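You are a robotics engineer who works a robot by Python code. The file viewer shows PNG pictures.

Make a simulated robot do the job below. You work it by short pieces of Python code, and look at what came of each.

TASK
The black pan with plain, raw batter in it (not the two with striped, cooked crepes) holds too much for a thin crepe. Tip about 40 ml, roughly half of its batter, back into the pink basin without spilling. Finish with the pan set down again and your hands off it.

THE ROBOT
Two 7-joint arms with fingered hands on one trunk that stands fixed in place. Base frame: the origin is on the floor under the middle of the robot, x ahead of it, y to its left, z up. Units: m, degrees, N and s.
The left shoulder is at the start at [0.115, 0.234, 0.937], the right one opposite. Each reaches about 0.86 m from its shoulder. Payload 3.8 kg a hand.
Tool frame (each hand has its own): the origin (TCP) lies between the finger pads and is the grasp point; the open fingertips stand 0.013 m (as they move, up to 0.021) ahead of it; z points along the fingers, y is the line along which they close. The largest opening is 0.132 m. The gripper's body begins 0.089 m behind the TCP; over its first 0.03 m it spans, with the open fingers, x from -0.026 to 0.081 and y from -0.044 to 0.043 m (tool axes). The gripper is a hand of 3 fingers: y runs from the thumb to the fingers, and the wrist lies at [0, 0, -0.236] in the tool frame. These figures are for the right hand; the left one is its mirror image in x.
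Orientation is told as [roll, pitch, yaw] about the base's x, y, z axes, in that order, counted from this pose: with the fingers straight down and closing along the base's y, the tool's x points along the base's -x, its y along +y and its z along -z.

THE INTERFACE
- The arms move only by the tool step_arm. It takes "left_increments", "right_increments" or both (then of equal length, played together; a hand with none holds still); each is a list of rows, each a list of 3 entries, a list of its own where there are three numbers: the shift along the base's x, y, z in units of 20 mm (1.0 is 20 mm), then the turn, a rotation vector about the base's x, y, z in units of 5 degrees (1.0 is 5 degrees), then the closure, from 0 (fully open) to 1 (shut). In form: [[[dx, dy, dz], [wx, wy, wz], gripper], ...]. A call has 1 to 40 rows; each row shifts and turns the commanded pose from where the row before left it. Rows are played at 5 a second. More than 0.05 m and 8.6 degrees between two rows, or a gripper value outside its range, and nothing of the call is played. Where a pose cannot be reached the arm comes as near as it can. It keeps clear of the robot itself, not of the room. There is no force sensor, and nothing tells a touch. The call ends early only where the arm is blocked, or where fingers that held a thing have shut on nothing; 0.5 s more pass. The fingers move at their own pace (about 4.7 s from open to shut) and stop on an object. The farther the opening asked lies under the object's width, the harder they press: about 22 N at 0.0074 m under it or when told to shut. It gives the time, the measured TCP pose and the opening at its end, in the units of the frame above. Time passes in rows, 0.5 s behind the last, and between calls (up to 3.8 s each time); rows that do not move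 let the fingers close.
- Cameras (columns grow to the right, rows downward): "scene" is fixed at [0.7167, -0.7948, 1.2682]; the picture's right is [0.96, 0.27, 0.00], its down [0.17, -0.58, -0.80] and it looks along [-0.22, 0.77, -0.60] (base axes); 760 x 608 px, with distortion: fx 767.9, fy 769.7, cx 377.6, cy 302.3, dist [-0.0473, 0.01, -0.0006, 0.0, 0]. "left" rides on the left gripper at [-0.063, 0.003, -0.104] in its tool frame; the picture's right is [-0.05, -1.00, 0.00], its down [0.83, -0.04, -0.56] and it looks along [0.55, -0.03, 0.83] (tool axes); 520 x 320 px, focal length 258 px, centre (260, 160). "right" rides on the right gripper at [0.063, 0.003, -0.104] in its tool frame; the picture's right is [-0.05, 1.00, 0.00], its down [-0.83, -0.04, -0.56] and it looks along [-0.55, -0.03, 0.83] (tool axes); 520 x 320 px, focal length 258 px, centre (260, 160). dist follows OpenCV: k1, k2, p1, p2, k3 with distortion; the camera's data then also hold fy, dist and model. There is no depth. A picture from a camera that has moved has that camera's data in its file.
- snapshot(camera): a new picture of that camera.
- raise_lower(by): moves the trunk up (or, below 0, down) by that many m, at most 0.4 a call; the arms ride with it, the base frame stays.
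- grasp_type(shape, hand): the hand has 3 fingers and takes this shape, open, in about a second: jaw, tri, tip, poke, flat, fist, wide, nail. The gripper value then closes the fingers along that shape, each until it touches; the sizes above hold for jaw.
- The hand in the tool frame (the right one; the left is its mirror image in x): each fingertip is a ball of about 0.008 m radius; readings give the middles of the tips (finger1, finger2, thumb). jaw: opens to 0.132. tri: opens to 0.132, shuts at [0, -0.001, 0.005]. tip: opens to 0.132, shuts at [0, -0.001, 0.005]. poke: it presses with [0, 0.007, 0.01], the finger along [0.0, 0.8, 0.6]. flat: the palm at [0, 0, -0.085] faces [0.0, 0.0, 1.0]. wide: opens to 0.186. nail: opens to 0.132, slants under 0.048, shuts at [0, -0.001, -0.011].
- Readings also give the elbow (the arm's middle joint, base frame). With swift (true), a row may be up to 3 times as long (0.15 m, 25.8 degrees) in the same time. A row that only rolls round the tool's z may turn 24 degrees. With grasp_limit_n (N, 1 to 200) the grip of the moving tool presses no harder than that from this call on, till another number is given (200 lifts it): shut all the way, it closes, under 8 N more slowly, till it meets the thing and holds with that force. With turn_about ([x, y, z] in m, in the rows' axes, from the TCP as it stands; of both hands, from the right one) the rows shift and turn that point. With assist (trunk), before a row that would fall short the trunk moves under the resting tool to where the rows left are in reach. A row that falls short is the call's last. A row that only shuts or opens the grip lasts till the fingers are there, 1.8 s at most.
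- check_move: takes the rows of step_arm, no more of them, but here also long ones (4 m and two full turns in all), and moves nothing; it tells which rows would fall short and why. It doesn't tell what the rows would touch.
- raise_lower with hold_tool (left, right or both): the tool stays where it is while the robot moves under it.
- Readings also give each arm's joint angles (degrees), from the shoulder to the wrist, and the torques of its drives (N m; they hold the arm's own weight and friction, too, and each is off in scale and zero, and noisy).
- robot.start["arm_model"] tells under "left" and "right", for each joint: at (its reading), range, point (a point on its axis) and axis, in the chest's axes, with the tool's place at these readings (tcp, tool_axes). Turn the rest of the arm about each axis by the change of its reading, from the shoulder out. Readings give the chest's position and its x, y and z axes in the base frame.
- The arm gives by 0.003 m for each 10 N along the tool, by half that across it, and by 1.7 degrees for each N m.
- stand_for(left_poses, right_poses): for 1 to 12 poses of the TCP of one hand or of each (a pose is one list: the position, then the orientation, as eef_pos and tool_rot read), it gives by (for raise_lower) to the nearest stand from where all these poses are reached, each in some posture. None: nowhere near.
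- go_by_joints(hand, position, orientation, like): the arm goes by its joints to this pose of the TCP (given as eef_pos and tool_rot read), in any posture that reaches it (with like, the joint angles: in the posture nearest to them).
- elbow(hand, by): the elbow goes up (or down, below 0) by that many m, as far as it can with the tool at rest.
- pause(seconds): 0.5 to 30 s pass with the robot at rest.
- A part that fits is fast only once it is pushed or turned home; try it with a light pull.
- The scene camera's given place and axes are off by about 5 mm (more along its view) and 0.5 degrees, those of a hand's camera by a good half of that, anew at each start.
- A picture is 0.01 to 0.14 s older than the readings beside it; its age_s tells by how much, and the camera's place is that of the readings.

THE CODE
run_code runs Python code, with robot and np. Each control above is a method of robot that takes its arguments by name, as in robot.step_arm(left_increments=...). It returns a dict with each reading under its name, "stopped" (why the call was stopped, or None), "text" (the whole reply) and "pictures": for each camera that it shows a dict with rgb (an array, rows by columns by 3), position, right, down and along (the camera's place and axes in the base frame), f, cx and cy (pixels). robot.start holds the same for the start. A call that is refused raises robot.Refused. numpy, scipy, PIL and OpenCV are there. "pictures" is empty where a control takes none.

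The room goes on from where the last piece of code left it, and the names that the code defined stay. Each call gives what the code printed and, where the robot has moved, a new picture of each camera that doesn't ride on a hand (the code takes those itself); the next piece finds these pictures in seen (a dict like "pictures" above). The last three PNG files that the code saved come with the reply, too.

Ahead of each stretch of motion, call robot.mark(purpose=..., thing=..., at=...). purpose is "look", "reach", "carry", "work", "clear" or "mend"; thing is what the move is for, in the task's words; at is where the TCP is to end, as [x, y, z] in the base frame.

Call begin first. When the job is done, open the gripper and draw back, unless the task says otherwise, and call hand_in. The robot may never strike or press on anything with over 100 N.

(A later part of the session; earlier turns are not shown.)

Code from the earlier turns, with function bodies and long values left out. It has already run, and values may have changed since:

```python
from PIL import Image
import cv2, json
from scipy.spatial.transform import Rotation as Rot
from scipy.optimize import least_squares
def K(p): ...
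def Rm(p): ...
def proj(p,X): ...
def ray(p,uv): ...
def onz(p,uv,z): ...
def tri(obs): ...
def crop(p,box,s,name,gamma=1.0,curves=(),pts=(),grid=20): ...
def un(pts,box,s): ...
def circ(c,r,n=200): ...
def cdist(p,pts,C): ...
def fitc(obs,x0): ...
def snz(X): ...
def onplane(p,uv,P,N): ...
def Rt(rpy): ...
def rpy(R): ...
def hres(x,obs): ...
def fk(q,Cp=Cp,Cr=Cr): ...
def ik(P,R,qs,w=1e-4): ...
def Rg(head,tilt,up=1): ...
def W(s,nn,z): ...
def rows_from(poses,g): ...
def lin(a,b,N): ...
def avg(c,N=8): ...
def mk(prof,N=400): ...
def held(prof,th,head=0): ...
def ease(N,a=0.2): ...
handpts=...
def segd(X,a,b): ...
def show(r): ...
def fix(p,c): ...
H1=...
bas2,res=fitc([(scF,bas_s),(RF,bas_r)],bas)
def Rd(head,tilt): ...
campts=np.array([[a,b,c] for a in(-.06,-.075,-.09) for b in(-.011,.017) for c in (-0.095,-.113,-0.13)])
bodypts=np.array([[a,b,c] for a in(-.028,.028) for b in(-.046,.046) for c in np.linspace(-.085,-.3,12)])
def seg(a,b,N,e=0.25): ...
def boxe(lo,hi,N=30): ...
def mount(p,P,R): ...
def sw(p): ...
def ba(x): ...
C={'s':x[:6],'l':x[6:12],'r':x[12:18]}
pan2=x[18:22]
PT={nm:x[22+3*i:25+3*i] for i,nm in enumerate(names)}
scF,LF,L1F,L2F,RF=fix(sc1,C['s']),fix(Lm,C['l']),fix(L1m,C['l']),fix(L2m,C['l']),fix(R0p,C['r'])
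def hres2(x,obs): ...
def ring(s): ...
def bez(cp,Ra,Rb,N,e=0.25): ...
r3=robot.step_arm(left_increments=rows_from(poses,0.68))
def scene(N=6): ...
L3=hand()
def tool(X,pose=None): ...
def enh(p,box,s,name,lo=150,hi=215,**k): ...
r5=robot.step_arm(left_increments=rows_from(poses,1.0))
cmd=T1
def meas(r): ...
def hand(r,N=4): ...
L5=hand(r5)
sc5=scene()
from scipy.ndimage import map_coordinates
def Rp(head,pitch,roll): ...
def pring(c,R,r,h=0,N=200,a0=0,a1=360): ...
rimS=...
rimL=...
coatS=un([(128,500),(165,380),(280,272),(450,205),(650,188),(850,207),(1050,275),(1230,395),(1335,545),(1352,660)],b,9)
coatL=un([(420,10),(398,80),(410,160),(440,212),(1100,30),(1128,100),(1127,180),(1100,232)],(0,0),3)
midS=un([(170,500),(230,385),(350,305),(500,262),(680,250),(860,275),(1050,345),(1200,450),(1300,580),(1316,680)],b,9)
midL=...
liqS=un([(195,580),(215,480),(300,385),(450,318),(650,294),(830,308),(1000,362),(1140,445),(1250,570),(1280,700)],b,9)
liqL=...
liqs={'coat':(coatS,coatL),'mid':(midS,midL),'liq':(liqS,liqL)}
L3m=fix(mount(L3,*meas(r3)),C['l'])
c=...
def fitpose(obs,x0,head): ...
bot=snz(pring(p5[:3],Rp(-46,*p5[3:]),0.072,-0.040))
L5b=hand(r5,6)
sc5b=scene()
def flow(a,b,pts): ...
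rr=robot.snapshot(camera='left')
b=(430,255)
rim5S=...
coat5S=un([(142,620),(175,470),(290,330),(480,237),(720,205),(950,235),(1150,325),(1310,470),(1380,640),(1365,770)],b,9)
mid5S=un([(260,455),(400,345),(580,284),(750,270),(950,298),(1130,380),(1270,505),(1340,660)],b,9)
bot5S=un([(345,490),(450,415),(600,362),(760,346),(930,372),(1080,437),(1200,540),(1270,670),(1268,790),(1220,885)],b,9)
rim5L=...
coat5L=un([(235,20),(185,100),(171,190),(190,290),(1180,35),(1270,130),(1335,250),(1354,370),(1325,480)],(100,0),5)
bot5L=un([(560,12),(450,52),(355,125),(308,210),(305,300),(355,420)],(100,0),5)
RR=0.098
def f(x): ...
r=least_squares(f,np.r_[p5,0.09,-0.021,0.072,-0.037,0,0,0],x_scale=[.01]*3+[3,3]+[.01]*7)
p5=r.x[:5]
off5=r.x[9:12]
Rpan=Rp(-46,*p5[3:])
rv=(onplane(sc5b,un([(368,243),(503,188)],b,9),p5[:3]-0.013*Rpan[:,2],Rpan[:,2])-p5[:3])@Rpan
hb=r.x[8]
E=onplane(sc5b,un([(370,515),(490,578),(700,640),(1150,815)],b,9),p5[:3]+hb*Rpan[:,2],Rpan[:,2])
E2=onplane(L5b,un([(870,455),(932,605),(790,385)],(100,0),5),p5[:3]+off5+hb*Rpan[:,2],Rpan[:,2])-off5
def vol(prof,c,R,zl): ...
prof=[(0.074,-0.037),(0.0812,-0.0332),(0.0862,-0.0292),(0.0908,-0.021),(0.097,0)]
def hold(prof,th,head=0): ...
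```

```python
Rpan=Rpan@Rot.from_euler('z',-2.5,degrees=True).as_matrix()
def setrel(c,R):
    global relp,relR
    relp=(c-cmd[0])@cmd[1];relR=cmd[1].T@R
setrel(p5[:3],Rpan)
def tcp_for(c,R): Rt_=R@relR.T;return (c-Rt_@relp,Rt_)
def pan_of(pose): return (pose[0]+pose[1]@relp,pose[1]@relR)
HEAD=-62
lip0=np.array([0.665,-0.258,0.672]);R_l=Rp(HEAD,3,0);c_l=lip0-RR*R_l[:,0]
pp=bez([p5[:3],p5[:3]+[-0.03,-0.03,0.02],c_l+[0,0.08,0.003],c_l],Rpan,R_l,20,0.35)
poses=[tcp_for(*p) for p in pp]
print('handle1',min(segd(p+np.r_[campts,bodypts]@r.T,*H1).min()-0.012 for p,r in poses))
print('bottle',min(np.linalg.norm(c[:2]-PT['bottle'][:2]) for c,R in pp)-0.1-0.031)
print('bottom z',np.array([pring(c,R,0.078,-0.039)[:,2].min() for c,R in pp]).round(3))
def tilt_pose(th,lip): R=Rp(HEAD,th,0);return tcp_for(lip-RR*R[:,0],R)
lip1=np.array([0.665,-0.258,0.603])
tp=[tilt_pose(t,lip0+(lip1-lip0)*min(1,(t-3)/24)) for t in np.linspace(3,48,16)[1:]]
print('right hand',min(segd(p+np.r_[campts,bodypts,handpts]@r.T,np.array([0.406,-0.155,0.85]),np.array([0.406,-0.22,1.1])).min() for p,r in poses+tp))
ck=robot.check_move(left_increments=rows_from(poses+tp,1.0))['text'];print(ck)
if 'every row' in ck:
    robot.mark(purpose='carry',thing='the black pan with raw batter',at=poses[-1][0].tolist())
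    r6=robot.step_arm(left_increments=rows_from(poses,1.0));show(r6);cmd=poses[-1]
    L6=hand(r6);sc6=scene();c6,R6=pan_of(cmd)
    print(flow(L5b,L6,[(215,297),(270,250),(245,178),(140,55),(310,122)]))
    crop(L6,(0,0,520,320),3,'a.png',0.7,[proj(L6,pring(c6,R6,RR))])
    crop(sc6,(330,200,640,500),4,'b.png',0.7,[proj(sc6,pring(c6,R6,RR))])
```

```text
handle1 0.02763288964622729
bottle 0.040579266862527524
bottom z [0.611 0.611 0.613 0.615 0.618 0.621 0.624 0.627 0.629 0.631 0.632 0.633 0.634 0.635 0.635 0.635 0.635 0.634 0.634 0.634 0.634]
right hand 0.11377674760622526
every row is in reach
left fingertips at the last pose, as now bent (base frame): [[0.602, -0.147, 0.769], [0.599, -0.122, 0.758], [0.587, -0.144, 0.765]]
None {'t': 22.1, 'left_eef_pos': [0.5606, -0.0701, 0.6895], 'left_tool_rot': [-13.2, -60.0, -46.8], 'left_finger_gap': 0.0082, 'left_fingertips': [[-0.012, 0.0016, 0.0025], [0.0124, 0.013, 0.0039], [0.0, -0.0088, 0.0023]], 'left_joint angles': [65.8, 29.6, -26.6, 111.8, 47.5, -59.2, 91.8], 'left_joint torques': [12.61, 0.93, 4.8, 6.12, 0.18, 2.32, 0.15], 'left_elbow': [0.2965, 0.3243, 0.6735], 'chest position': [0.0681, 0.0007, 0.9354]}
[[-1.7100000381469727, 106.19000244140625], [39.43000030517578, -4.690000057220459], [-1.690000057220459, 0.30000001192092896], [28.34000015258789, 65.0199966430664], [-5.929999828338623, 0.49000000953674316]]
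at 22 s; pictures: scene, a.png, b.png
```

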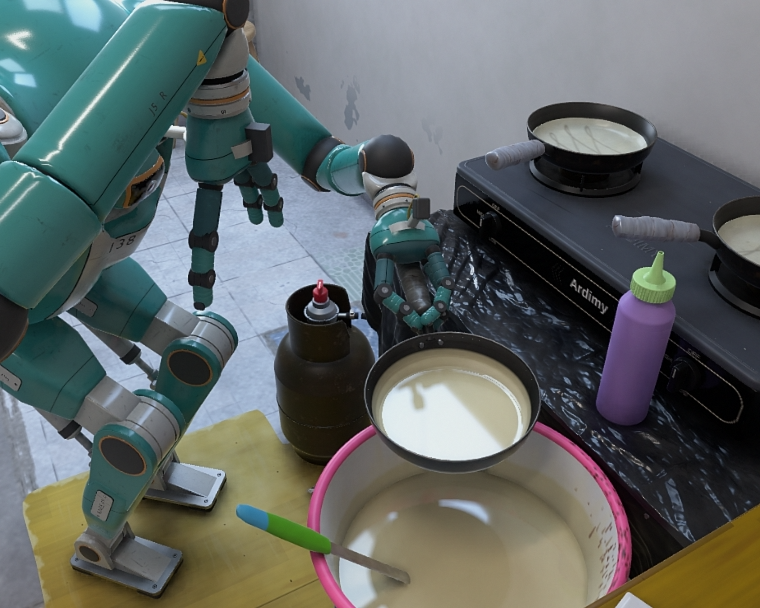

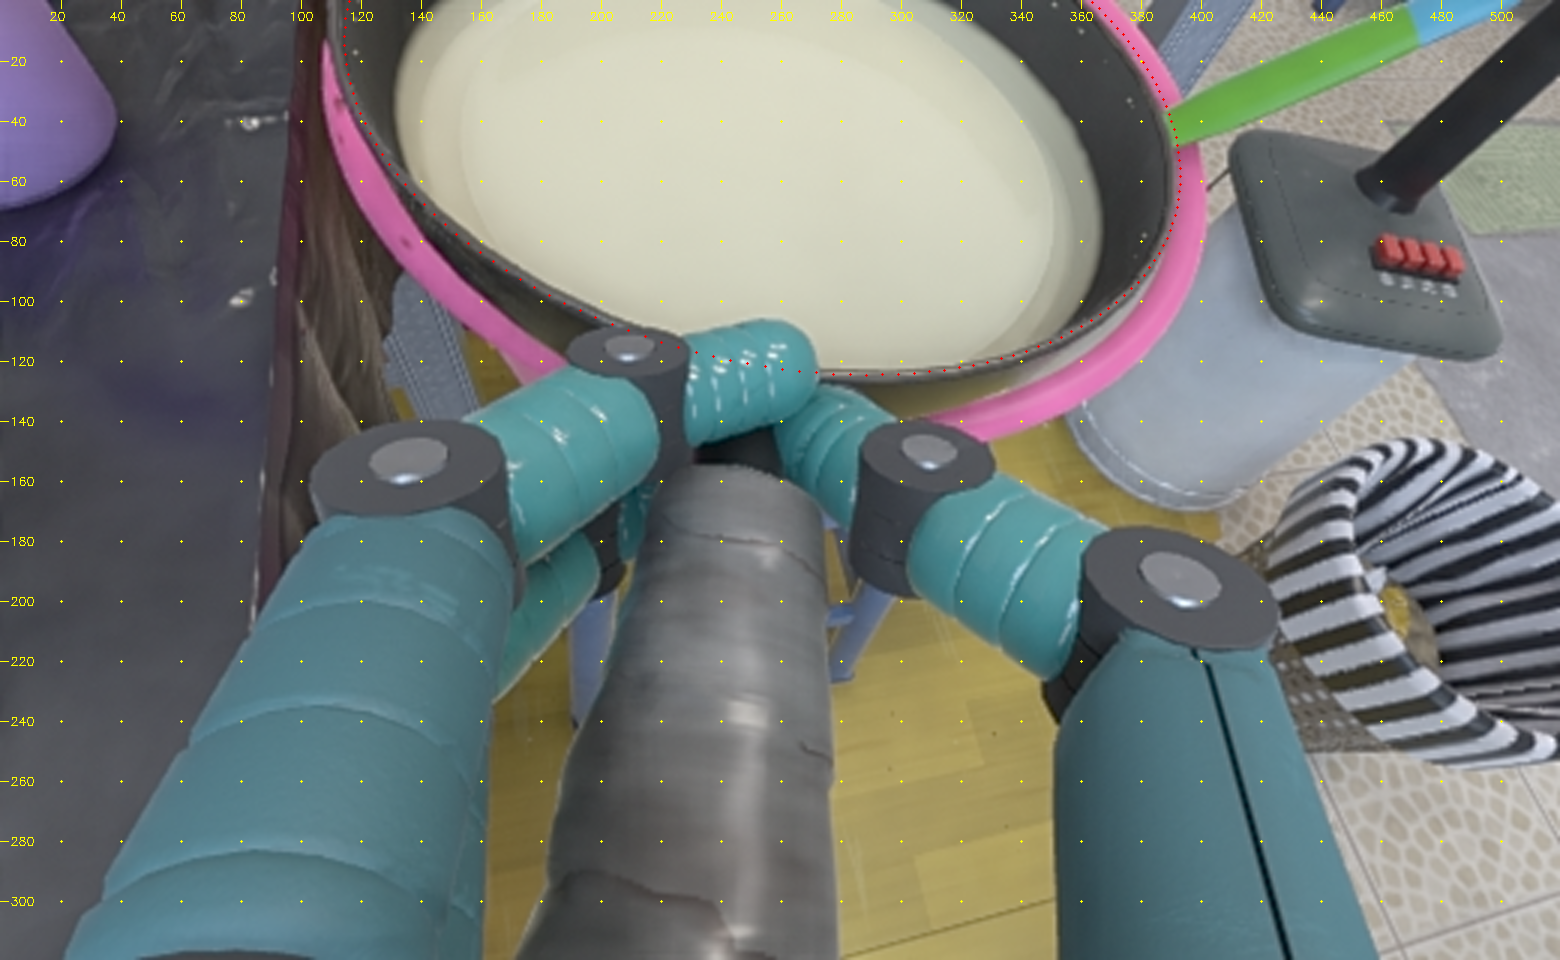

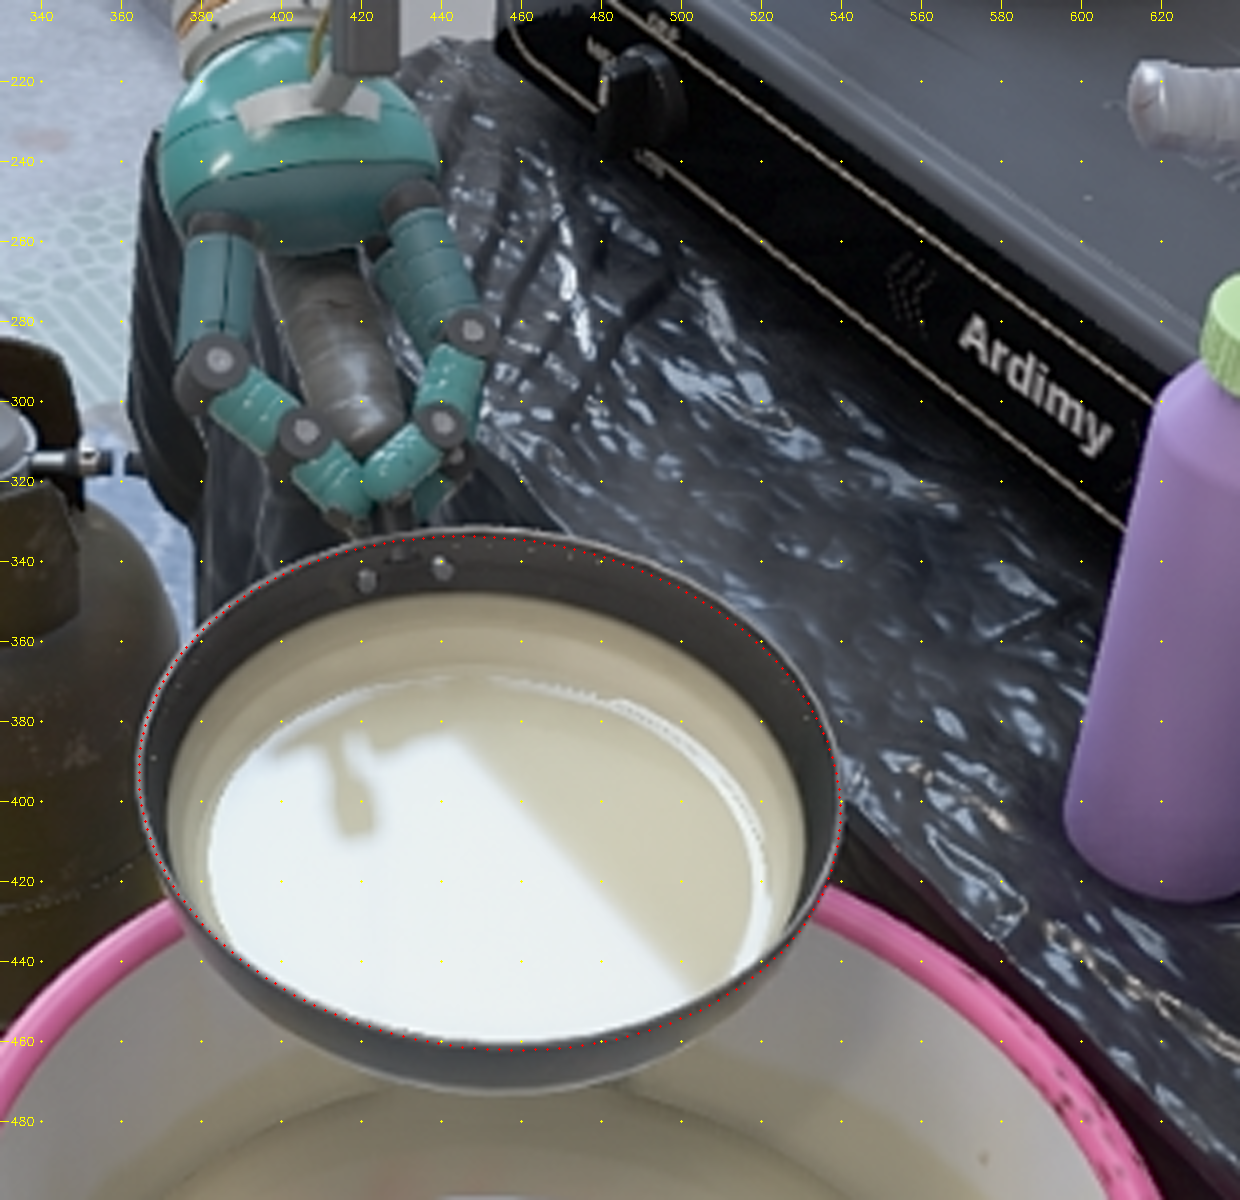

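```python
def lip_at(t): return lip0+(lip1-lip0)*min(1,max(0,(t-3)/24))
def tilt_to(a,b,N,e=0.3): return [tilt_pose(t,lip_at(t)) for t in a+(b-a)*ease(N,e)]
poses=tilt_to(3,27,15);poses[0]=cmd
rimpts=circ([bas2[0],bas2[1],0.594],0.167,300)
def pan_clear(pose):
    c,R=pan_of(pose);Q=np.concatenate([pring(c,R,r,h,80) for r,h in [(0.02,-.04),(0.04,-.04),(0.06,-.04),(0.078,-.04),(0.09,-.03),(0.1,0)]])
    return np.linalg.norm(Q[:,None]-rimpts[None],axis=2).min()-0.007
cls=np.array([pan_clear(p) for p in poses]);print(cls.round(3))
assert cls.min()>0.015
robot.mark(purpose='work',thing='tip batter from the black pan into the pink basin',at=poses[-1][0].tolist())
r7=robot.step_arm(left_increments=rows_from(poses,1.0));show(r7);cmd=poses[-1];TH=27
L7=hand(r7);sc7=scene();c7,R7=pan_of(cmd)
crop(L7,(0,0,520,320),3,'a.png',0.7,[proj(L7,pring(c7,R7,RR))])
crop(sc7,(350,270,580,530),5,'b.png',0.7,[proj(sc7,pring(c7,R7,RR))])
```

```text
[0.038 0.038 0.038 0.037 0.035 0.034 0.032 0.03  0.029 0.027 0.025 0.024 0.022 0.021 0.021 0.021]
None {'t': 25.3, 'left_eef_pos': [0.5717, -0.0939, 0.7061], 'left_tool_rot': [-5.5, -36.4, -52.7], 'left_finger_gap': 0.0082, 'left_fingertips': [[-0.012, 0.0016, 0.0025], [0.0124, 0.013, 0.0039], [0.0, -0.0088, 0.0023]], 'left_joint angles': [87.1, 24.9, -32.8, 99.9, 49.6, -86.1, 101.6], 'left_joint torques': [15.78, 0.49, 5.5, 4.95, -0.04, 1.86, 0.19], 'left_elbow': [0.3819, 0.2597, 0.7491], 'chest position': [0.0681, 0.0007, 0.9354]}
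at 25 s; pictures: scene, a.png, b.png
```

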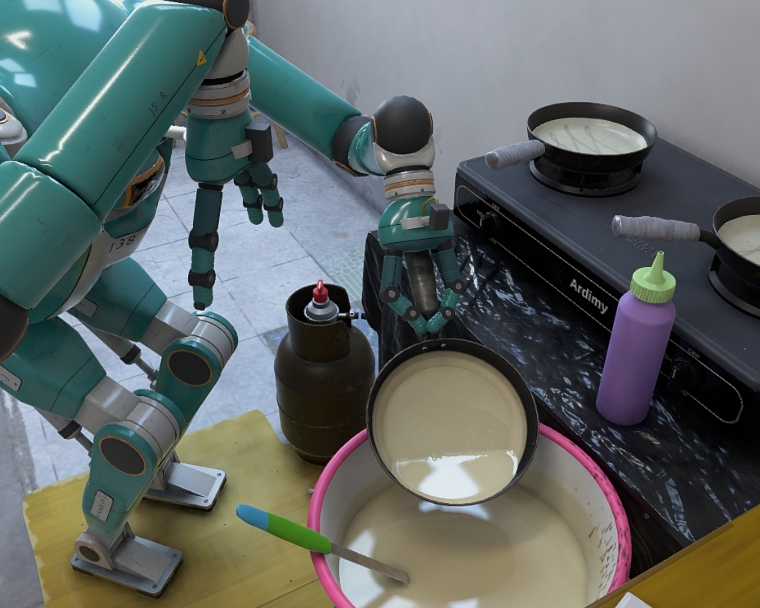

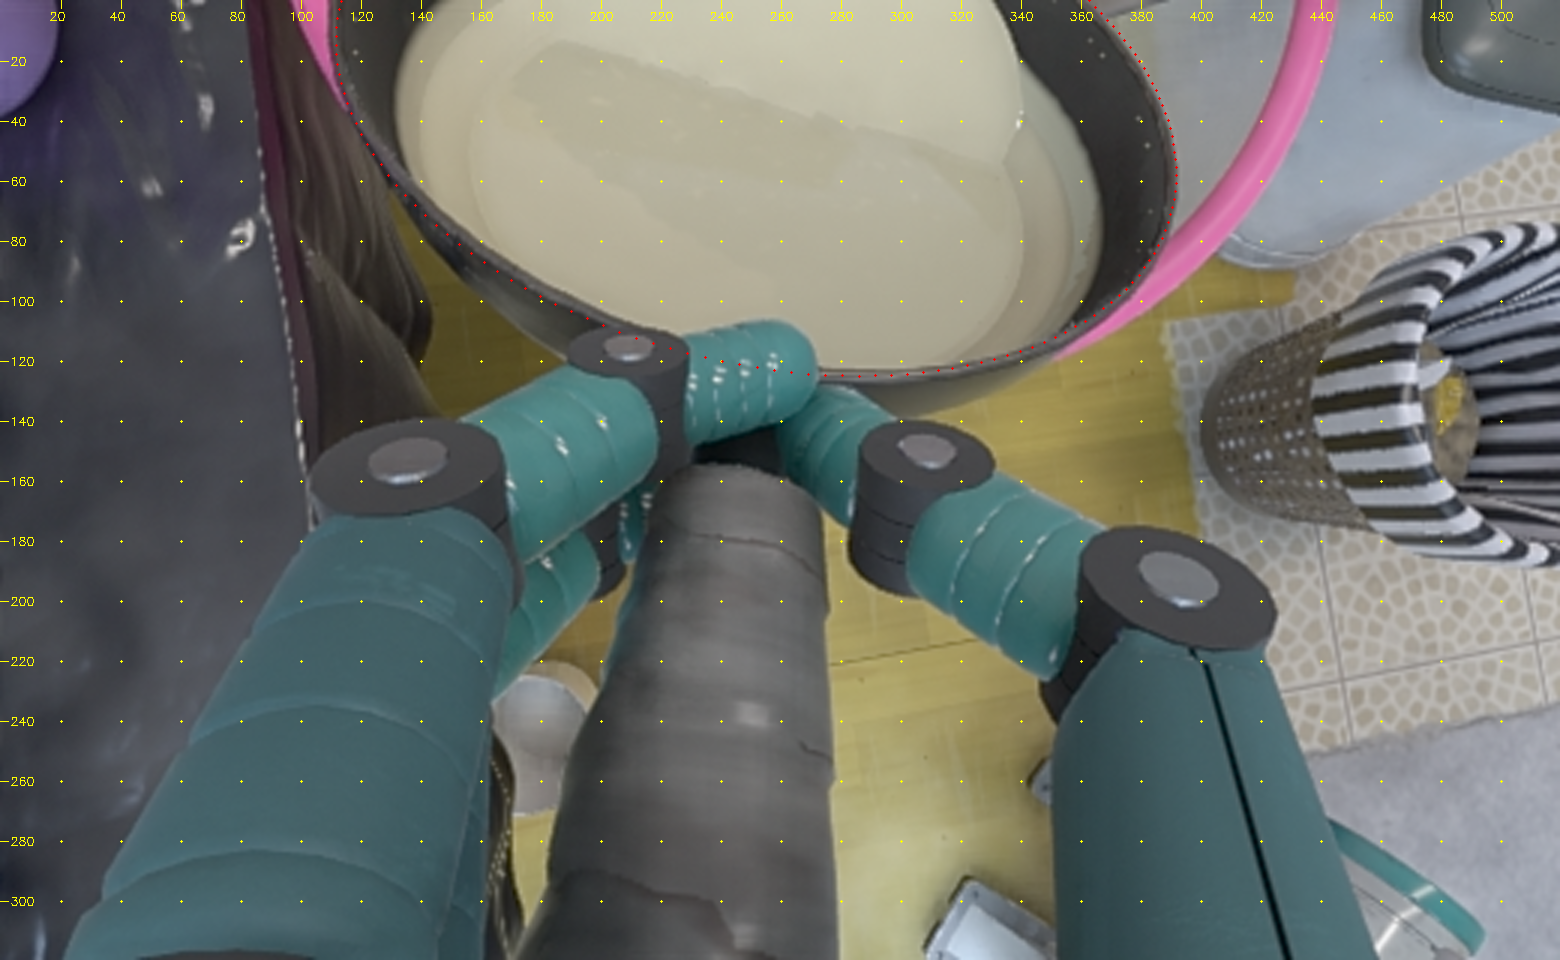

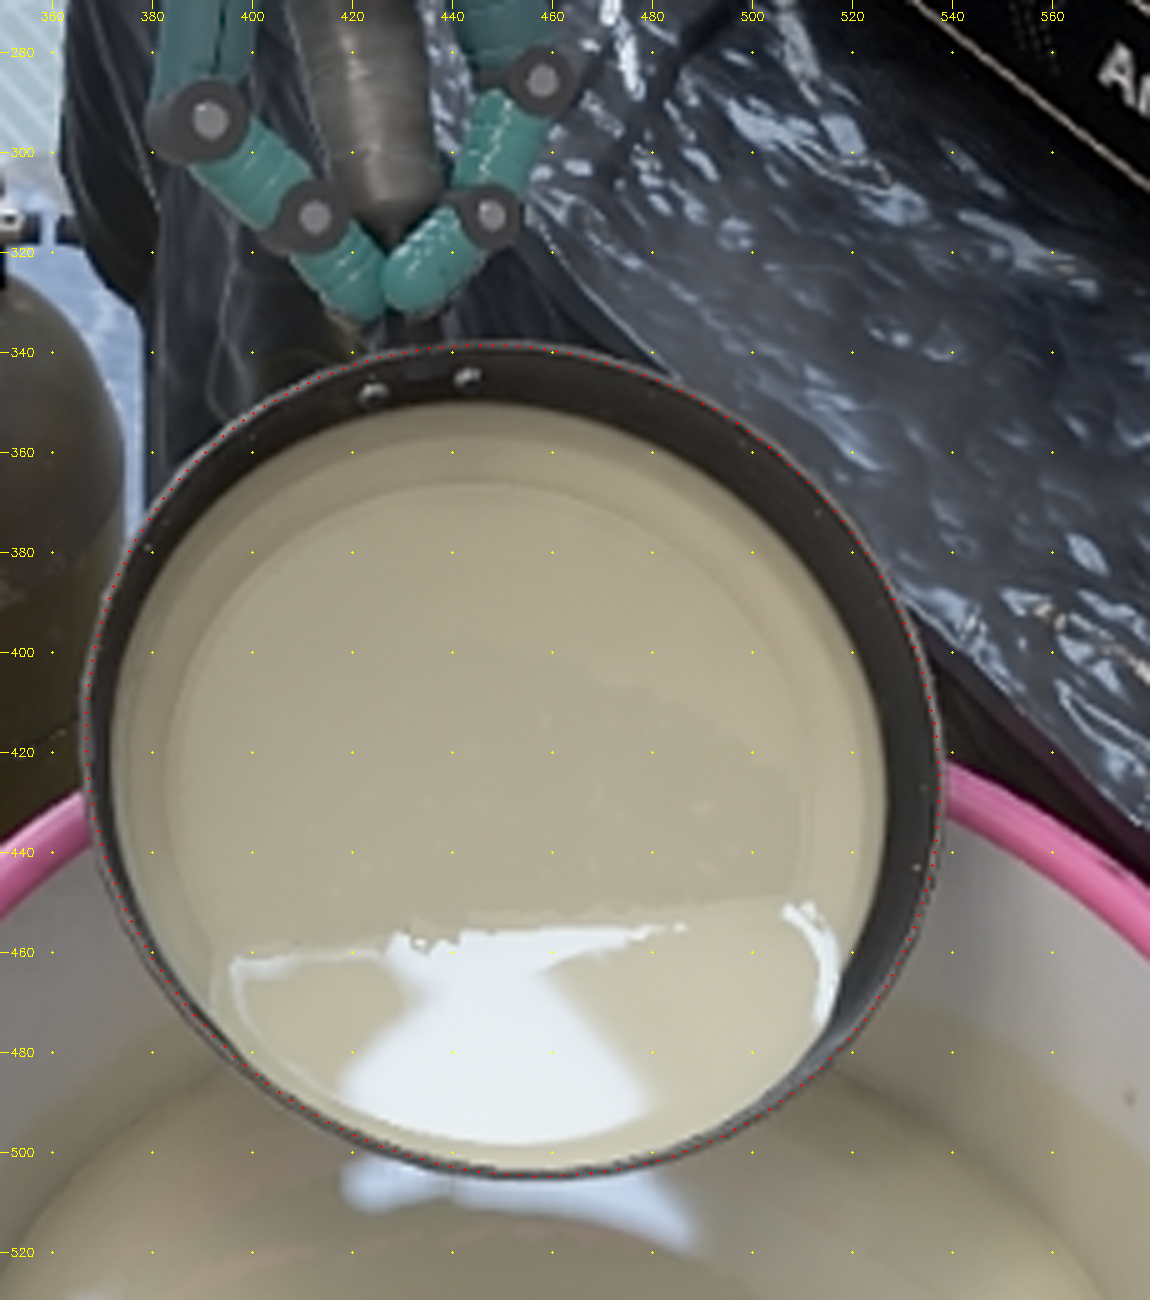

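```python
L7=hand(r7,6);sc7=scene(8)
def gray(p): return p['rgb'].mean(2)
def edge_pts(p,c,R,r,h,angs,w=4,kind='edge',sign=-1):
    g=gray(p);out=[]
    for a in angs:
        q=proj(p,pring(c,R,r,h,3,a-1,a+1));t=q[2]-q[0];t/=np.linalg.norm(t);nn=np.array([t[1],-t[0]])
        if nn@(q[1]-proj(p,c+h*R[:,2])[0])<0:nn=-nn
        s=np.arange(-w,w+.01,0.1);P=q[1]+s[:,None]*nn
        if P.min()<1 or P[:,0].max()>g.shape[1]-2 or P[:,1].max()>g.shape[0]-2: continue
        v=np.mean([map_coordinates(g,(P+k*t)[:,::-1].T,order=3) for k in(-1.5,0,1.5)],0)
        d=sign*np.gradient(v) if kind=='edge' else -np.gradient(np.gradient(np.convolve(np.pad(v,7,'edge'),np.hanning(15)/7,'valid')))
        i=d[3:-3].argmax()+3;out.append(P[i])
    return np.array(out)
def fit_now(scp,Lp,th):
    c,R=pan_of(cmd);x=np.r_[c,th,0,0,0,0]
    for it in range(2):
        R=Rp(HEAD,x[3],x[4]);c=x[:3];cl=c+x[5:8];w=4 if it==0 else 2.5
        obs=[(scp,edge_pts(scp,c,R,RR,0,range(60,301,8),2.5,'ridge'),RR,0,0),(scp,edge_pts(scp,c,R,0.0907,-0.0195,range(75,286,8),w),0.0907,-0.0195,0),
             (Lp,edge_pts(Lp,cl,R,RR,0,list(range(80,135,6))+list(range(195,300,6)),w,'ridge'),RR,0,1),(Lp,edge_pts(Lp,cl,R,0.0907,-0.0195,list(range(70,112,6))+list(range(240,285,6)),w),0.0907,-0.0195,1)]
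        f=lambda x:np.concatenate([cdist(p,pts,pring(x[:3]+k*x[5:8],Rp(HEAD,x[3],x[4]),r,h))*(0.6 if k else 1) for p,pts,r,h,k in obs]+[x[5:8]/0.002])
        r=least_squares(f,x,x_scale=[.01]*3+[3,3]+[.01]*3,loss='soft_l1',f_scale=0.5);x=r.x
    print('pose',x,'med res',np.median(np.abs(r.fun)).round(2));return x
x7=fit_now(sc7,L7,27)
def pool(c,R,zl):
    pr=np.array(prof);h=np.linspace(pr[0,1],0,60);r=np.interp(h,pr[:,1],pr[:,0]);g=-R[2,:2];stt=np.linalg.norm(g);g=g/stt;gp=np.array([-g[1],g[0]])
    d=(c[2]+h*R[2,2]-zl)/stt;ok=np.abs(d)<r;w=np.sqrt(np.maximum(r*r-d*d,0))
    P=[np.r_[d[i]*g+s*w[i]*gp,h[i]] for i in np.where(ok)[0] for s in(-1,1)]+[np.r_[d[0]*g+s*w[0]*gp,h[0]] for s in np.linspace(-1,1,40)]
    return np.array(P)@R.T+c
from scipy.optimize import brentq
def level(c,R,V): return brentq(lambda z:vol(prof,c,R,z)-V,c[2]-0.15,c[2])
def overlay(scp,Lp,x,Vs,box):
    c=x[:3];R=Rp(HEAD,x[3],x[4]);cs=[pool(c,R,level(c,R,V)) for V in Vs]
    enh(scp,box,9,'a.png',40,220,curves=[proj(scp,q) for q in cs],grid=10)
    enh(Lp,(130,0,380,90),6,'b.png',110,200,curves=[proj(Lp,q+x[5:8]) for q in cs],grid=10)
overlay(sc7,L7,x7,[60,80,100],(375,425,545,520))
```

```text
pose [ 0.6237 -0.1817  0.6483 27.4733  0.9102  0.      0.0009  0.0008] med res 0.21
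at 25 s; pictures: a.png, b.png
```

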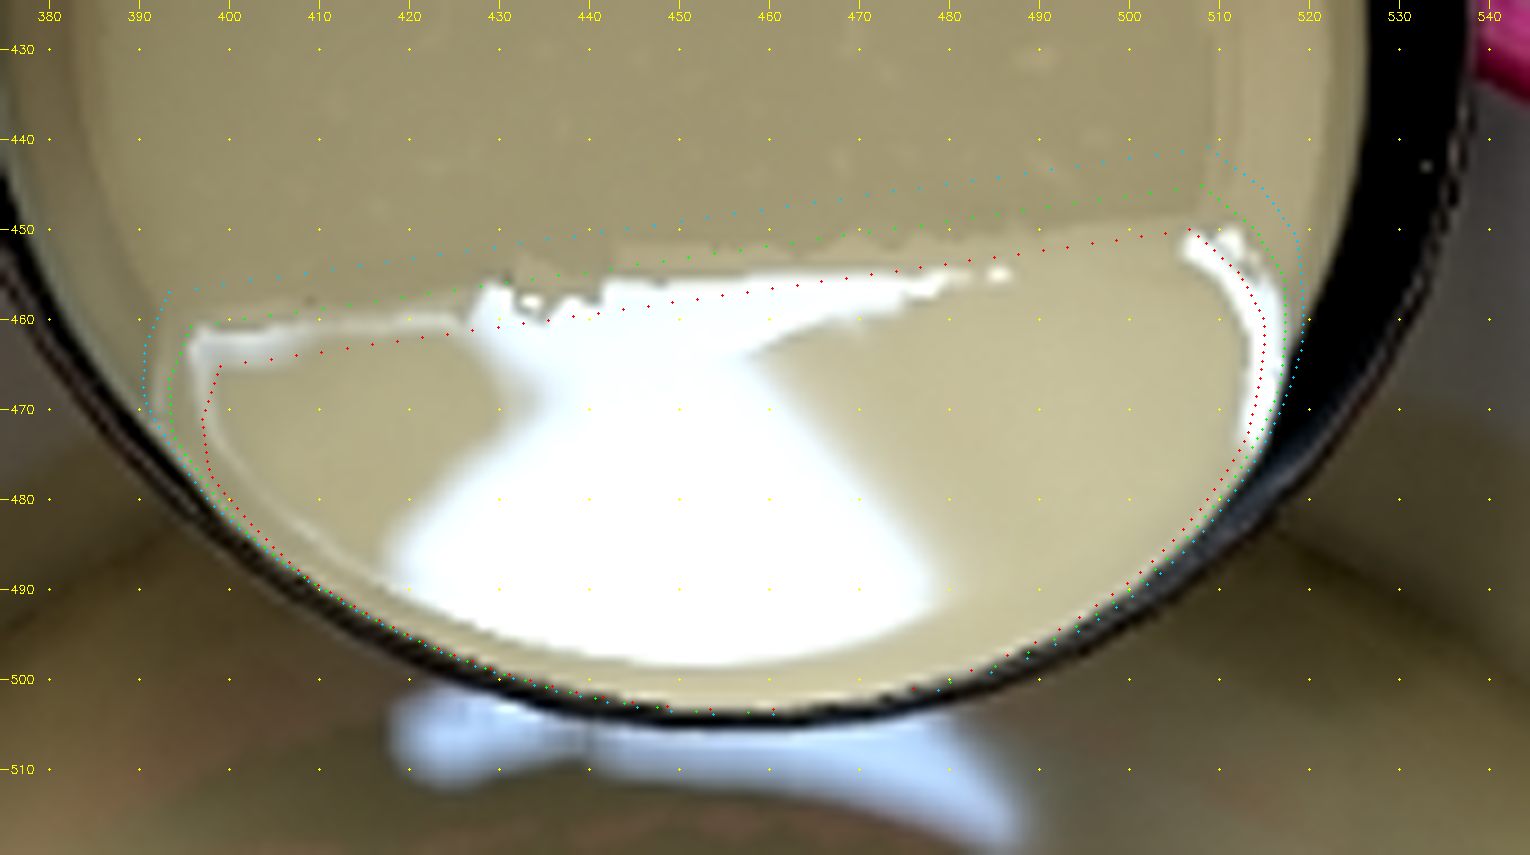

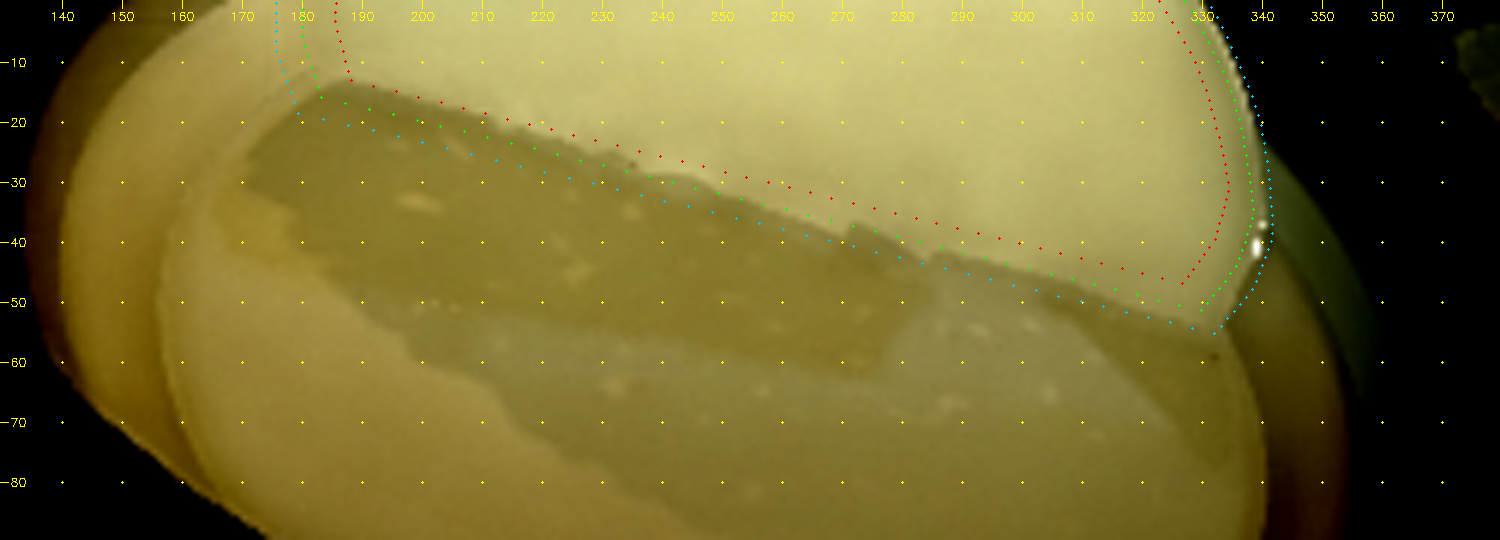

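```python
poses=tilt_to(27,37.5,14)
robot.mark(purpose='work',thing='tip batter from the black pan into the pink basin',at=poses[-1][0].tolist())
r8=robot.step_arm(left_increments=rows_from(poses,1.0));show(r8);cmd=poses[-1];TH=37.5
L8=hand(r8);sc8=scene()
x8=fit_now(sc8,L8,38)
overlay(sc8,L8,x8,[40,60,80],(375,425,545,560))
```

```text
None {'t': 28.4, 'left_eef_pos': [0.5824, -0.1132, 0.7386], 'left_tool_rot': [-3.4, -26.4, -53.6], 'left_finger_gap': 0.0082, 'left_fingertips': [[-0.012, 0.0016, 0.0025], [0.0124, 0.013, 0.0039], [0.0, -0.0088, 0.0023]], 'left_joint angles': [99.7, 19.9, -34.4, 87.1, 53.1, -96.1, 102.3], 'left_joint torques': [17.61, 1.26, 5.31, 4.43, -0.12, 1.54, 0.14], 'left_elbow': [0.4125, 0.2098, 0.8032], 'chest position': [0.0681, 0.0007, 0.9354]}
pose [ 0.6279 -0.1901  0.6637 37.2327  1.2543  0.0011  0.      0.001 ] med res 0.22
at 30 s; pictures: scene, a.png, b.png
```

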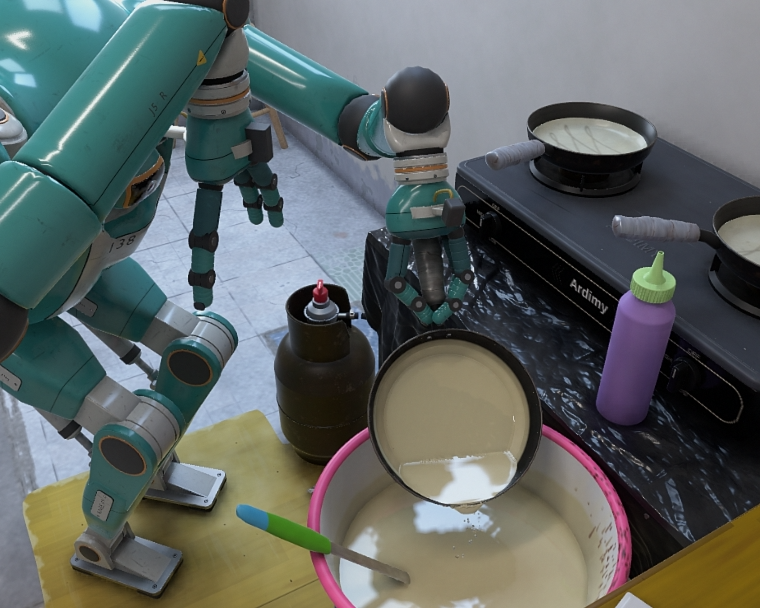

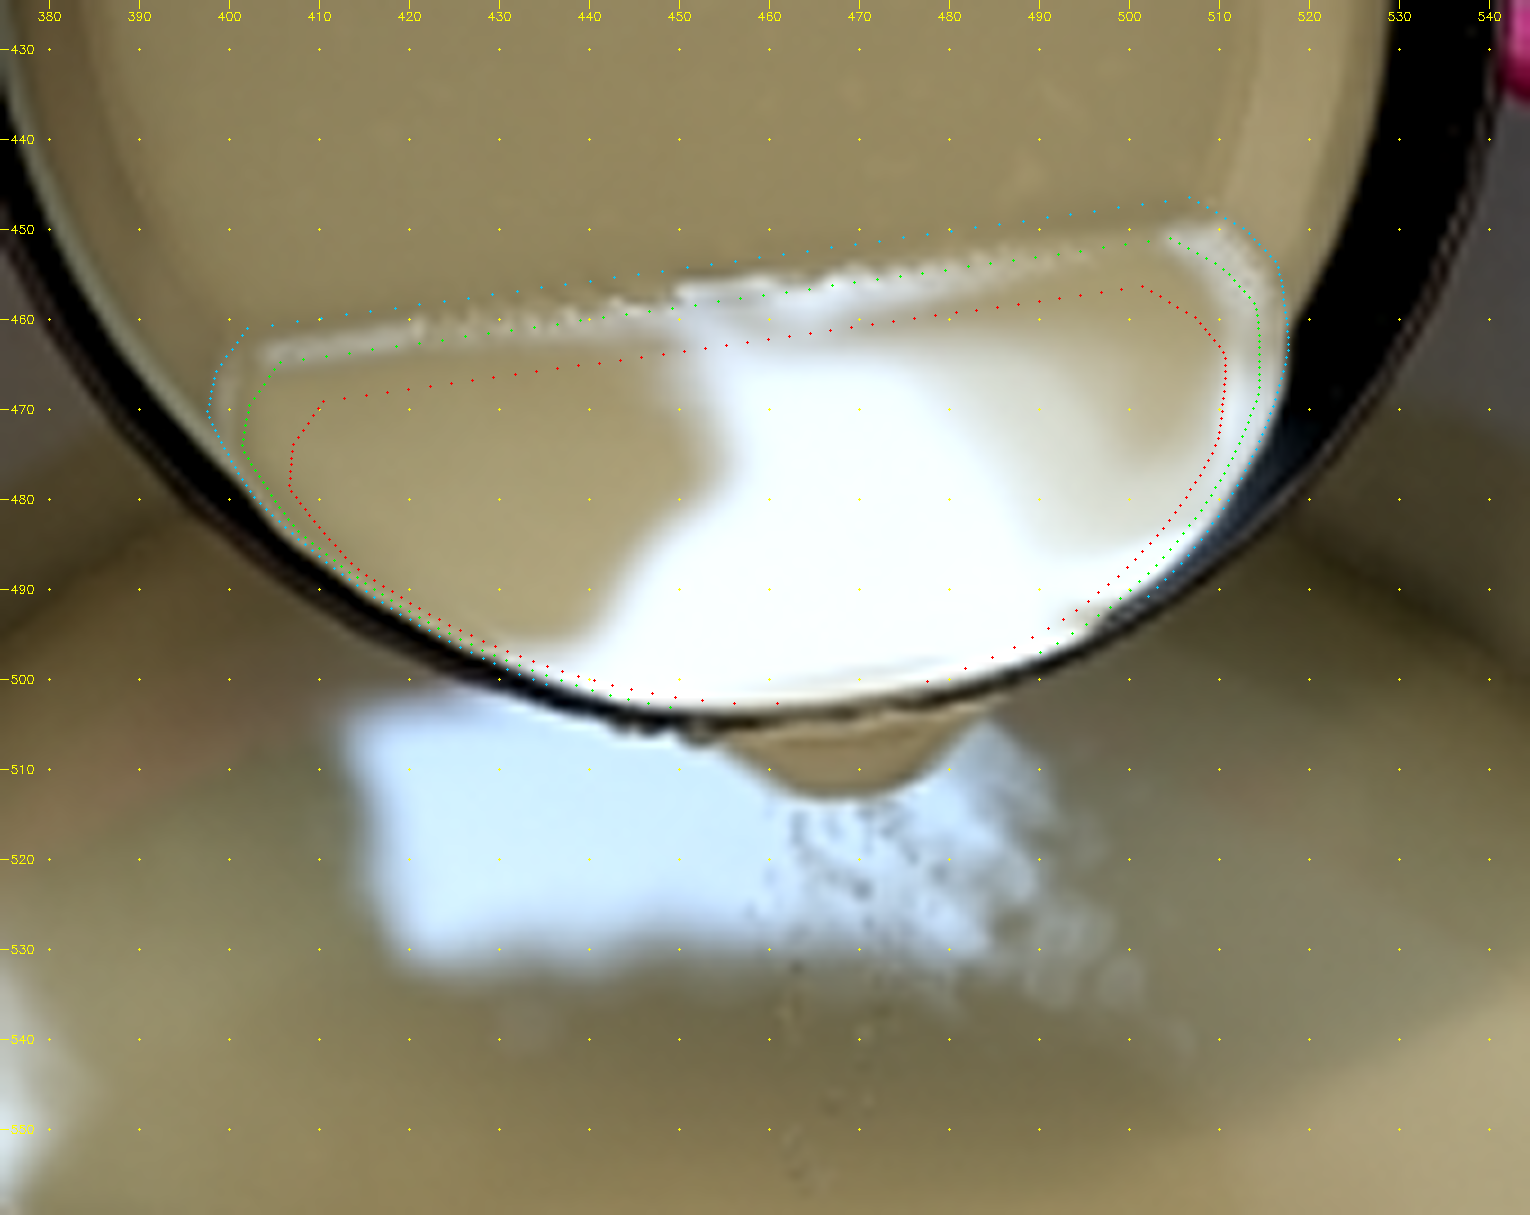

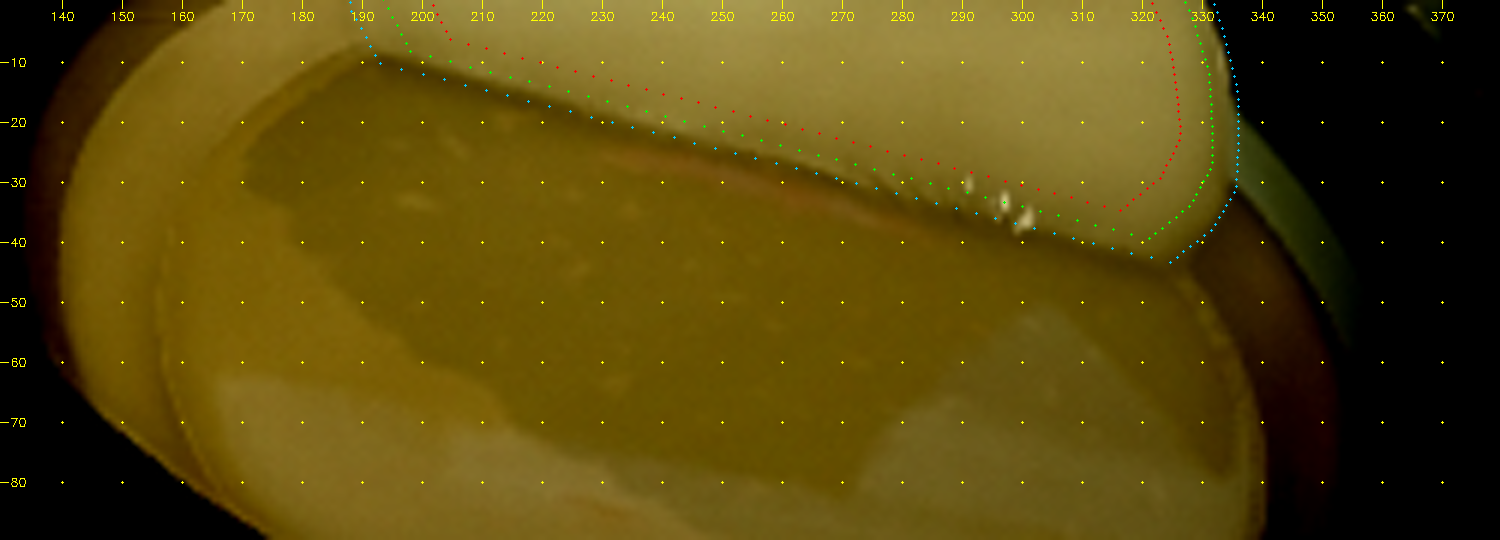

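```python
L8b=hand(r8,6);sc8b=scene(8)
x8b=fit_now(sc8b,L8b,38)
overlay(sc8b,L8b,x8b,[40,60,80],(375,425,545,590))
import matplotlib; matplotlib.use('Agg'); import matplotlib.pyplot as plt
```

```text
pose [ 0.6278 -0.19    0.6632 37.5394  1.1203  0.0012  0.0002  0.0017] med res 0.2
Traceback (most recent call last):
  File "code30", line 5, in <module>
    import matplotlib; matplotlib.use('Agg'); import matplotlib.pyplot as plt
    ^^^^^^^^^^^^^^^^^
ModuleNotFoundError: No module named 'matplotlib'
at 35 s; pictures: a.png, b.png
```

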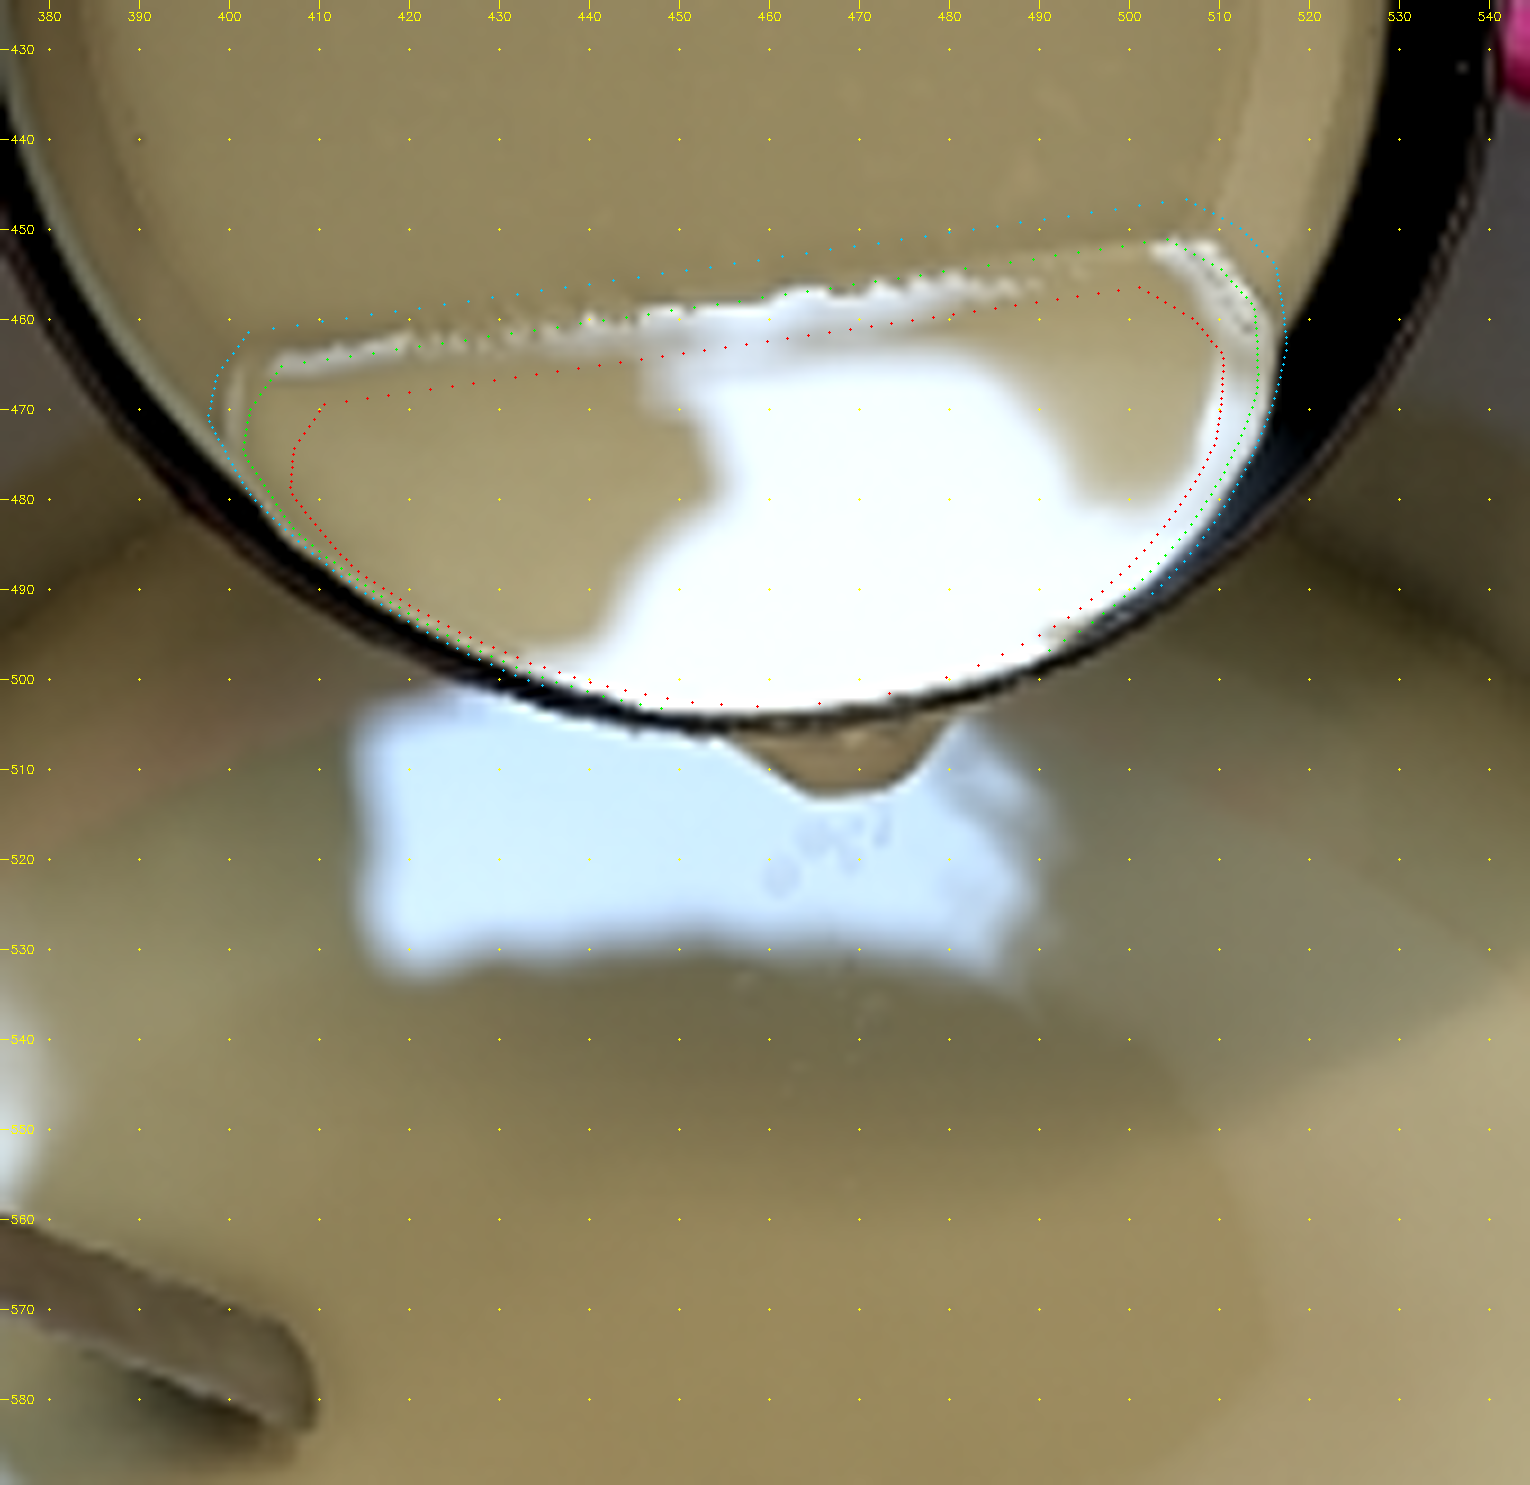

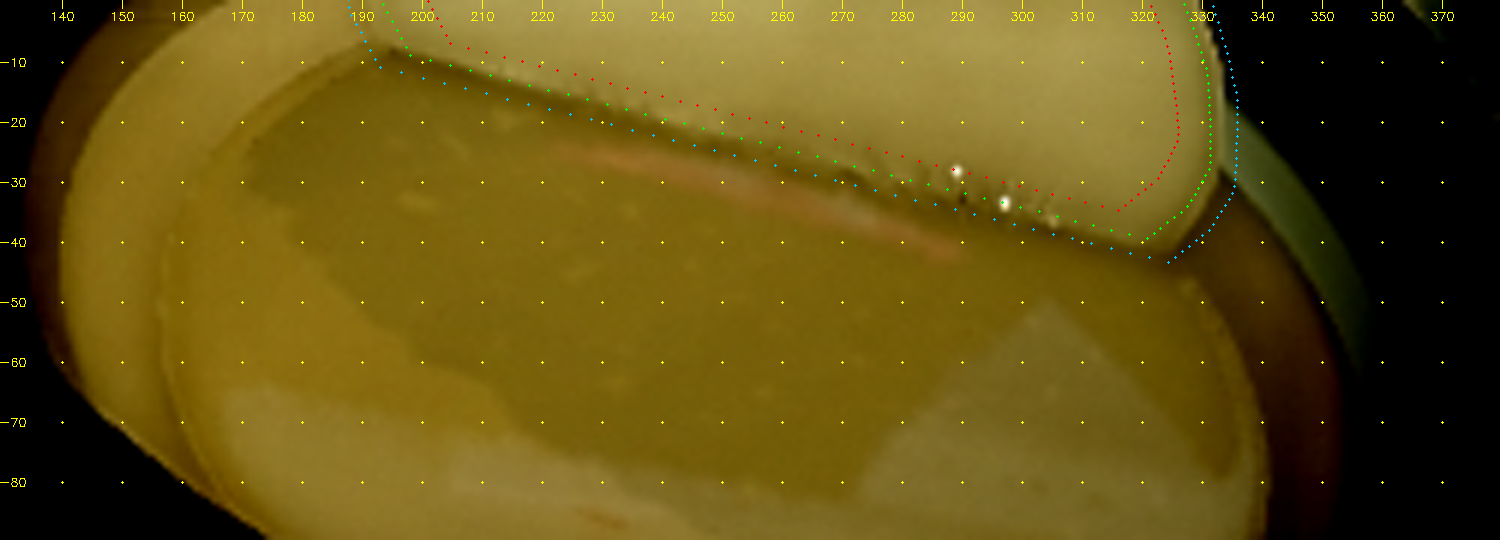

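```python
def hit(p,uv,c,R):
    pr=np.array(prof);out=[]
    o=(p['position']-c)@R
    for d in ray(p,uv)@R:
        t=(pr[0,1]-o[2])/d[2];X=o+t*d
        if np.hypot(*X[:2])>pr[0,0]:
            g=lambda h:np.hypot(*(o+(h-o[2])/d[2]*d)[:2])-np.interp(h,pr[:,1],pr[:,0])
            try: h=brentq(g,pr[0,1],0)
            except Exception: h=0
            X=o+(h-o[2])/d[2]*d
        out.append(R@X+c)
    return np.array(out)
def vols(p,uv,x,k):
    c=x[:3]+k*x[5:8];R=Rp(HEAD,x[3],x[4]);return np.array([vol(prof,c,R,z) for z in hit(p,uv,c,R)[:,2]]).round(0)
def hedge(p,ys,x0,x1,sign):
    g=gray(p);o=[]
    for y in ys:
        s=np.arange(x0,x1,0.1);v=map_coordinates(g,[np.full(len(s),y),s],order=3)
        if sign>0: s,v=s[::-1],v[::-1]
        base=np.median(v[:30]);lo=v.min();i=np.argmax(v<(base+lo)/2);o.append((s[i],y))
    return np.array(o)
for nm,scp,Lp,x in [('27',sc7,L7,x7),('37a',sc8,L8,x8),('37b',sc8b,L8b,x8b)]:
    print(nm,'hand wall',vols(Lp,hedge(Lp,[2,5,8,11],315,345,-1),x,1),'scene right',vols(scp,hedge(scp,[470,473,476,479],500,522,-1),x,0),'scene left',vols(scp,hedge(scp,[482,484,486],394,420,1),x,0))
ims=[]
for Lp in (L7,L8,L8b):
    enh(Lp,(150,0,370,65),7,'t.png',90,200,grid=10);ims.append(np.array(Image.open('t.png')))
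Image.fromarray(np.concatenate(ims)).save('a.png')
ims=[]
for Lp in (sc7,sc8,sc8b):
    enh(Lp,(385,440,530,490),10,'t.png',90,200,grid=10);ims.append(np.array(Image.open('t.png')))
Image.fromarray(np.concatenate(ims)).save('b.png')
import os;os.remove('t.png')
```

```text
27 hand wall [96. 99. 98. 99.] scene right [ 94. 103. 102.  96.] scene left [146. 135. 124.]
37a hand wall [78. 79. 80. 80.] scene right [88. 88. 85. 81.] scene left [108. 116. 110.]
37b hand wall [74. 74. 75. 75.] scene right [81. 83. 80. 76.] scene left [ 98. 113. 107.]
at 35 s; pictures: a.png, b.png
```

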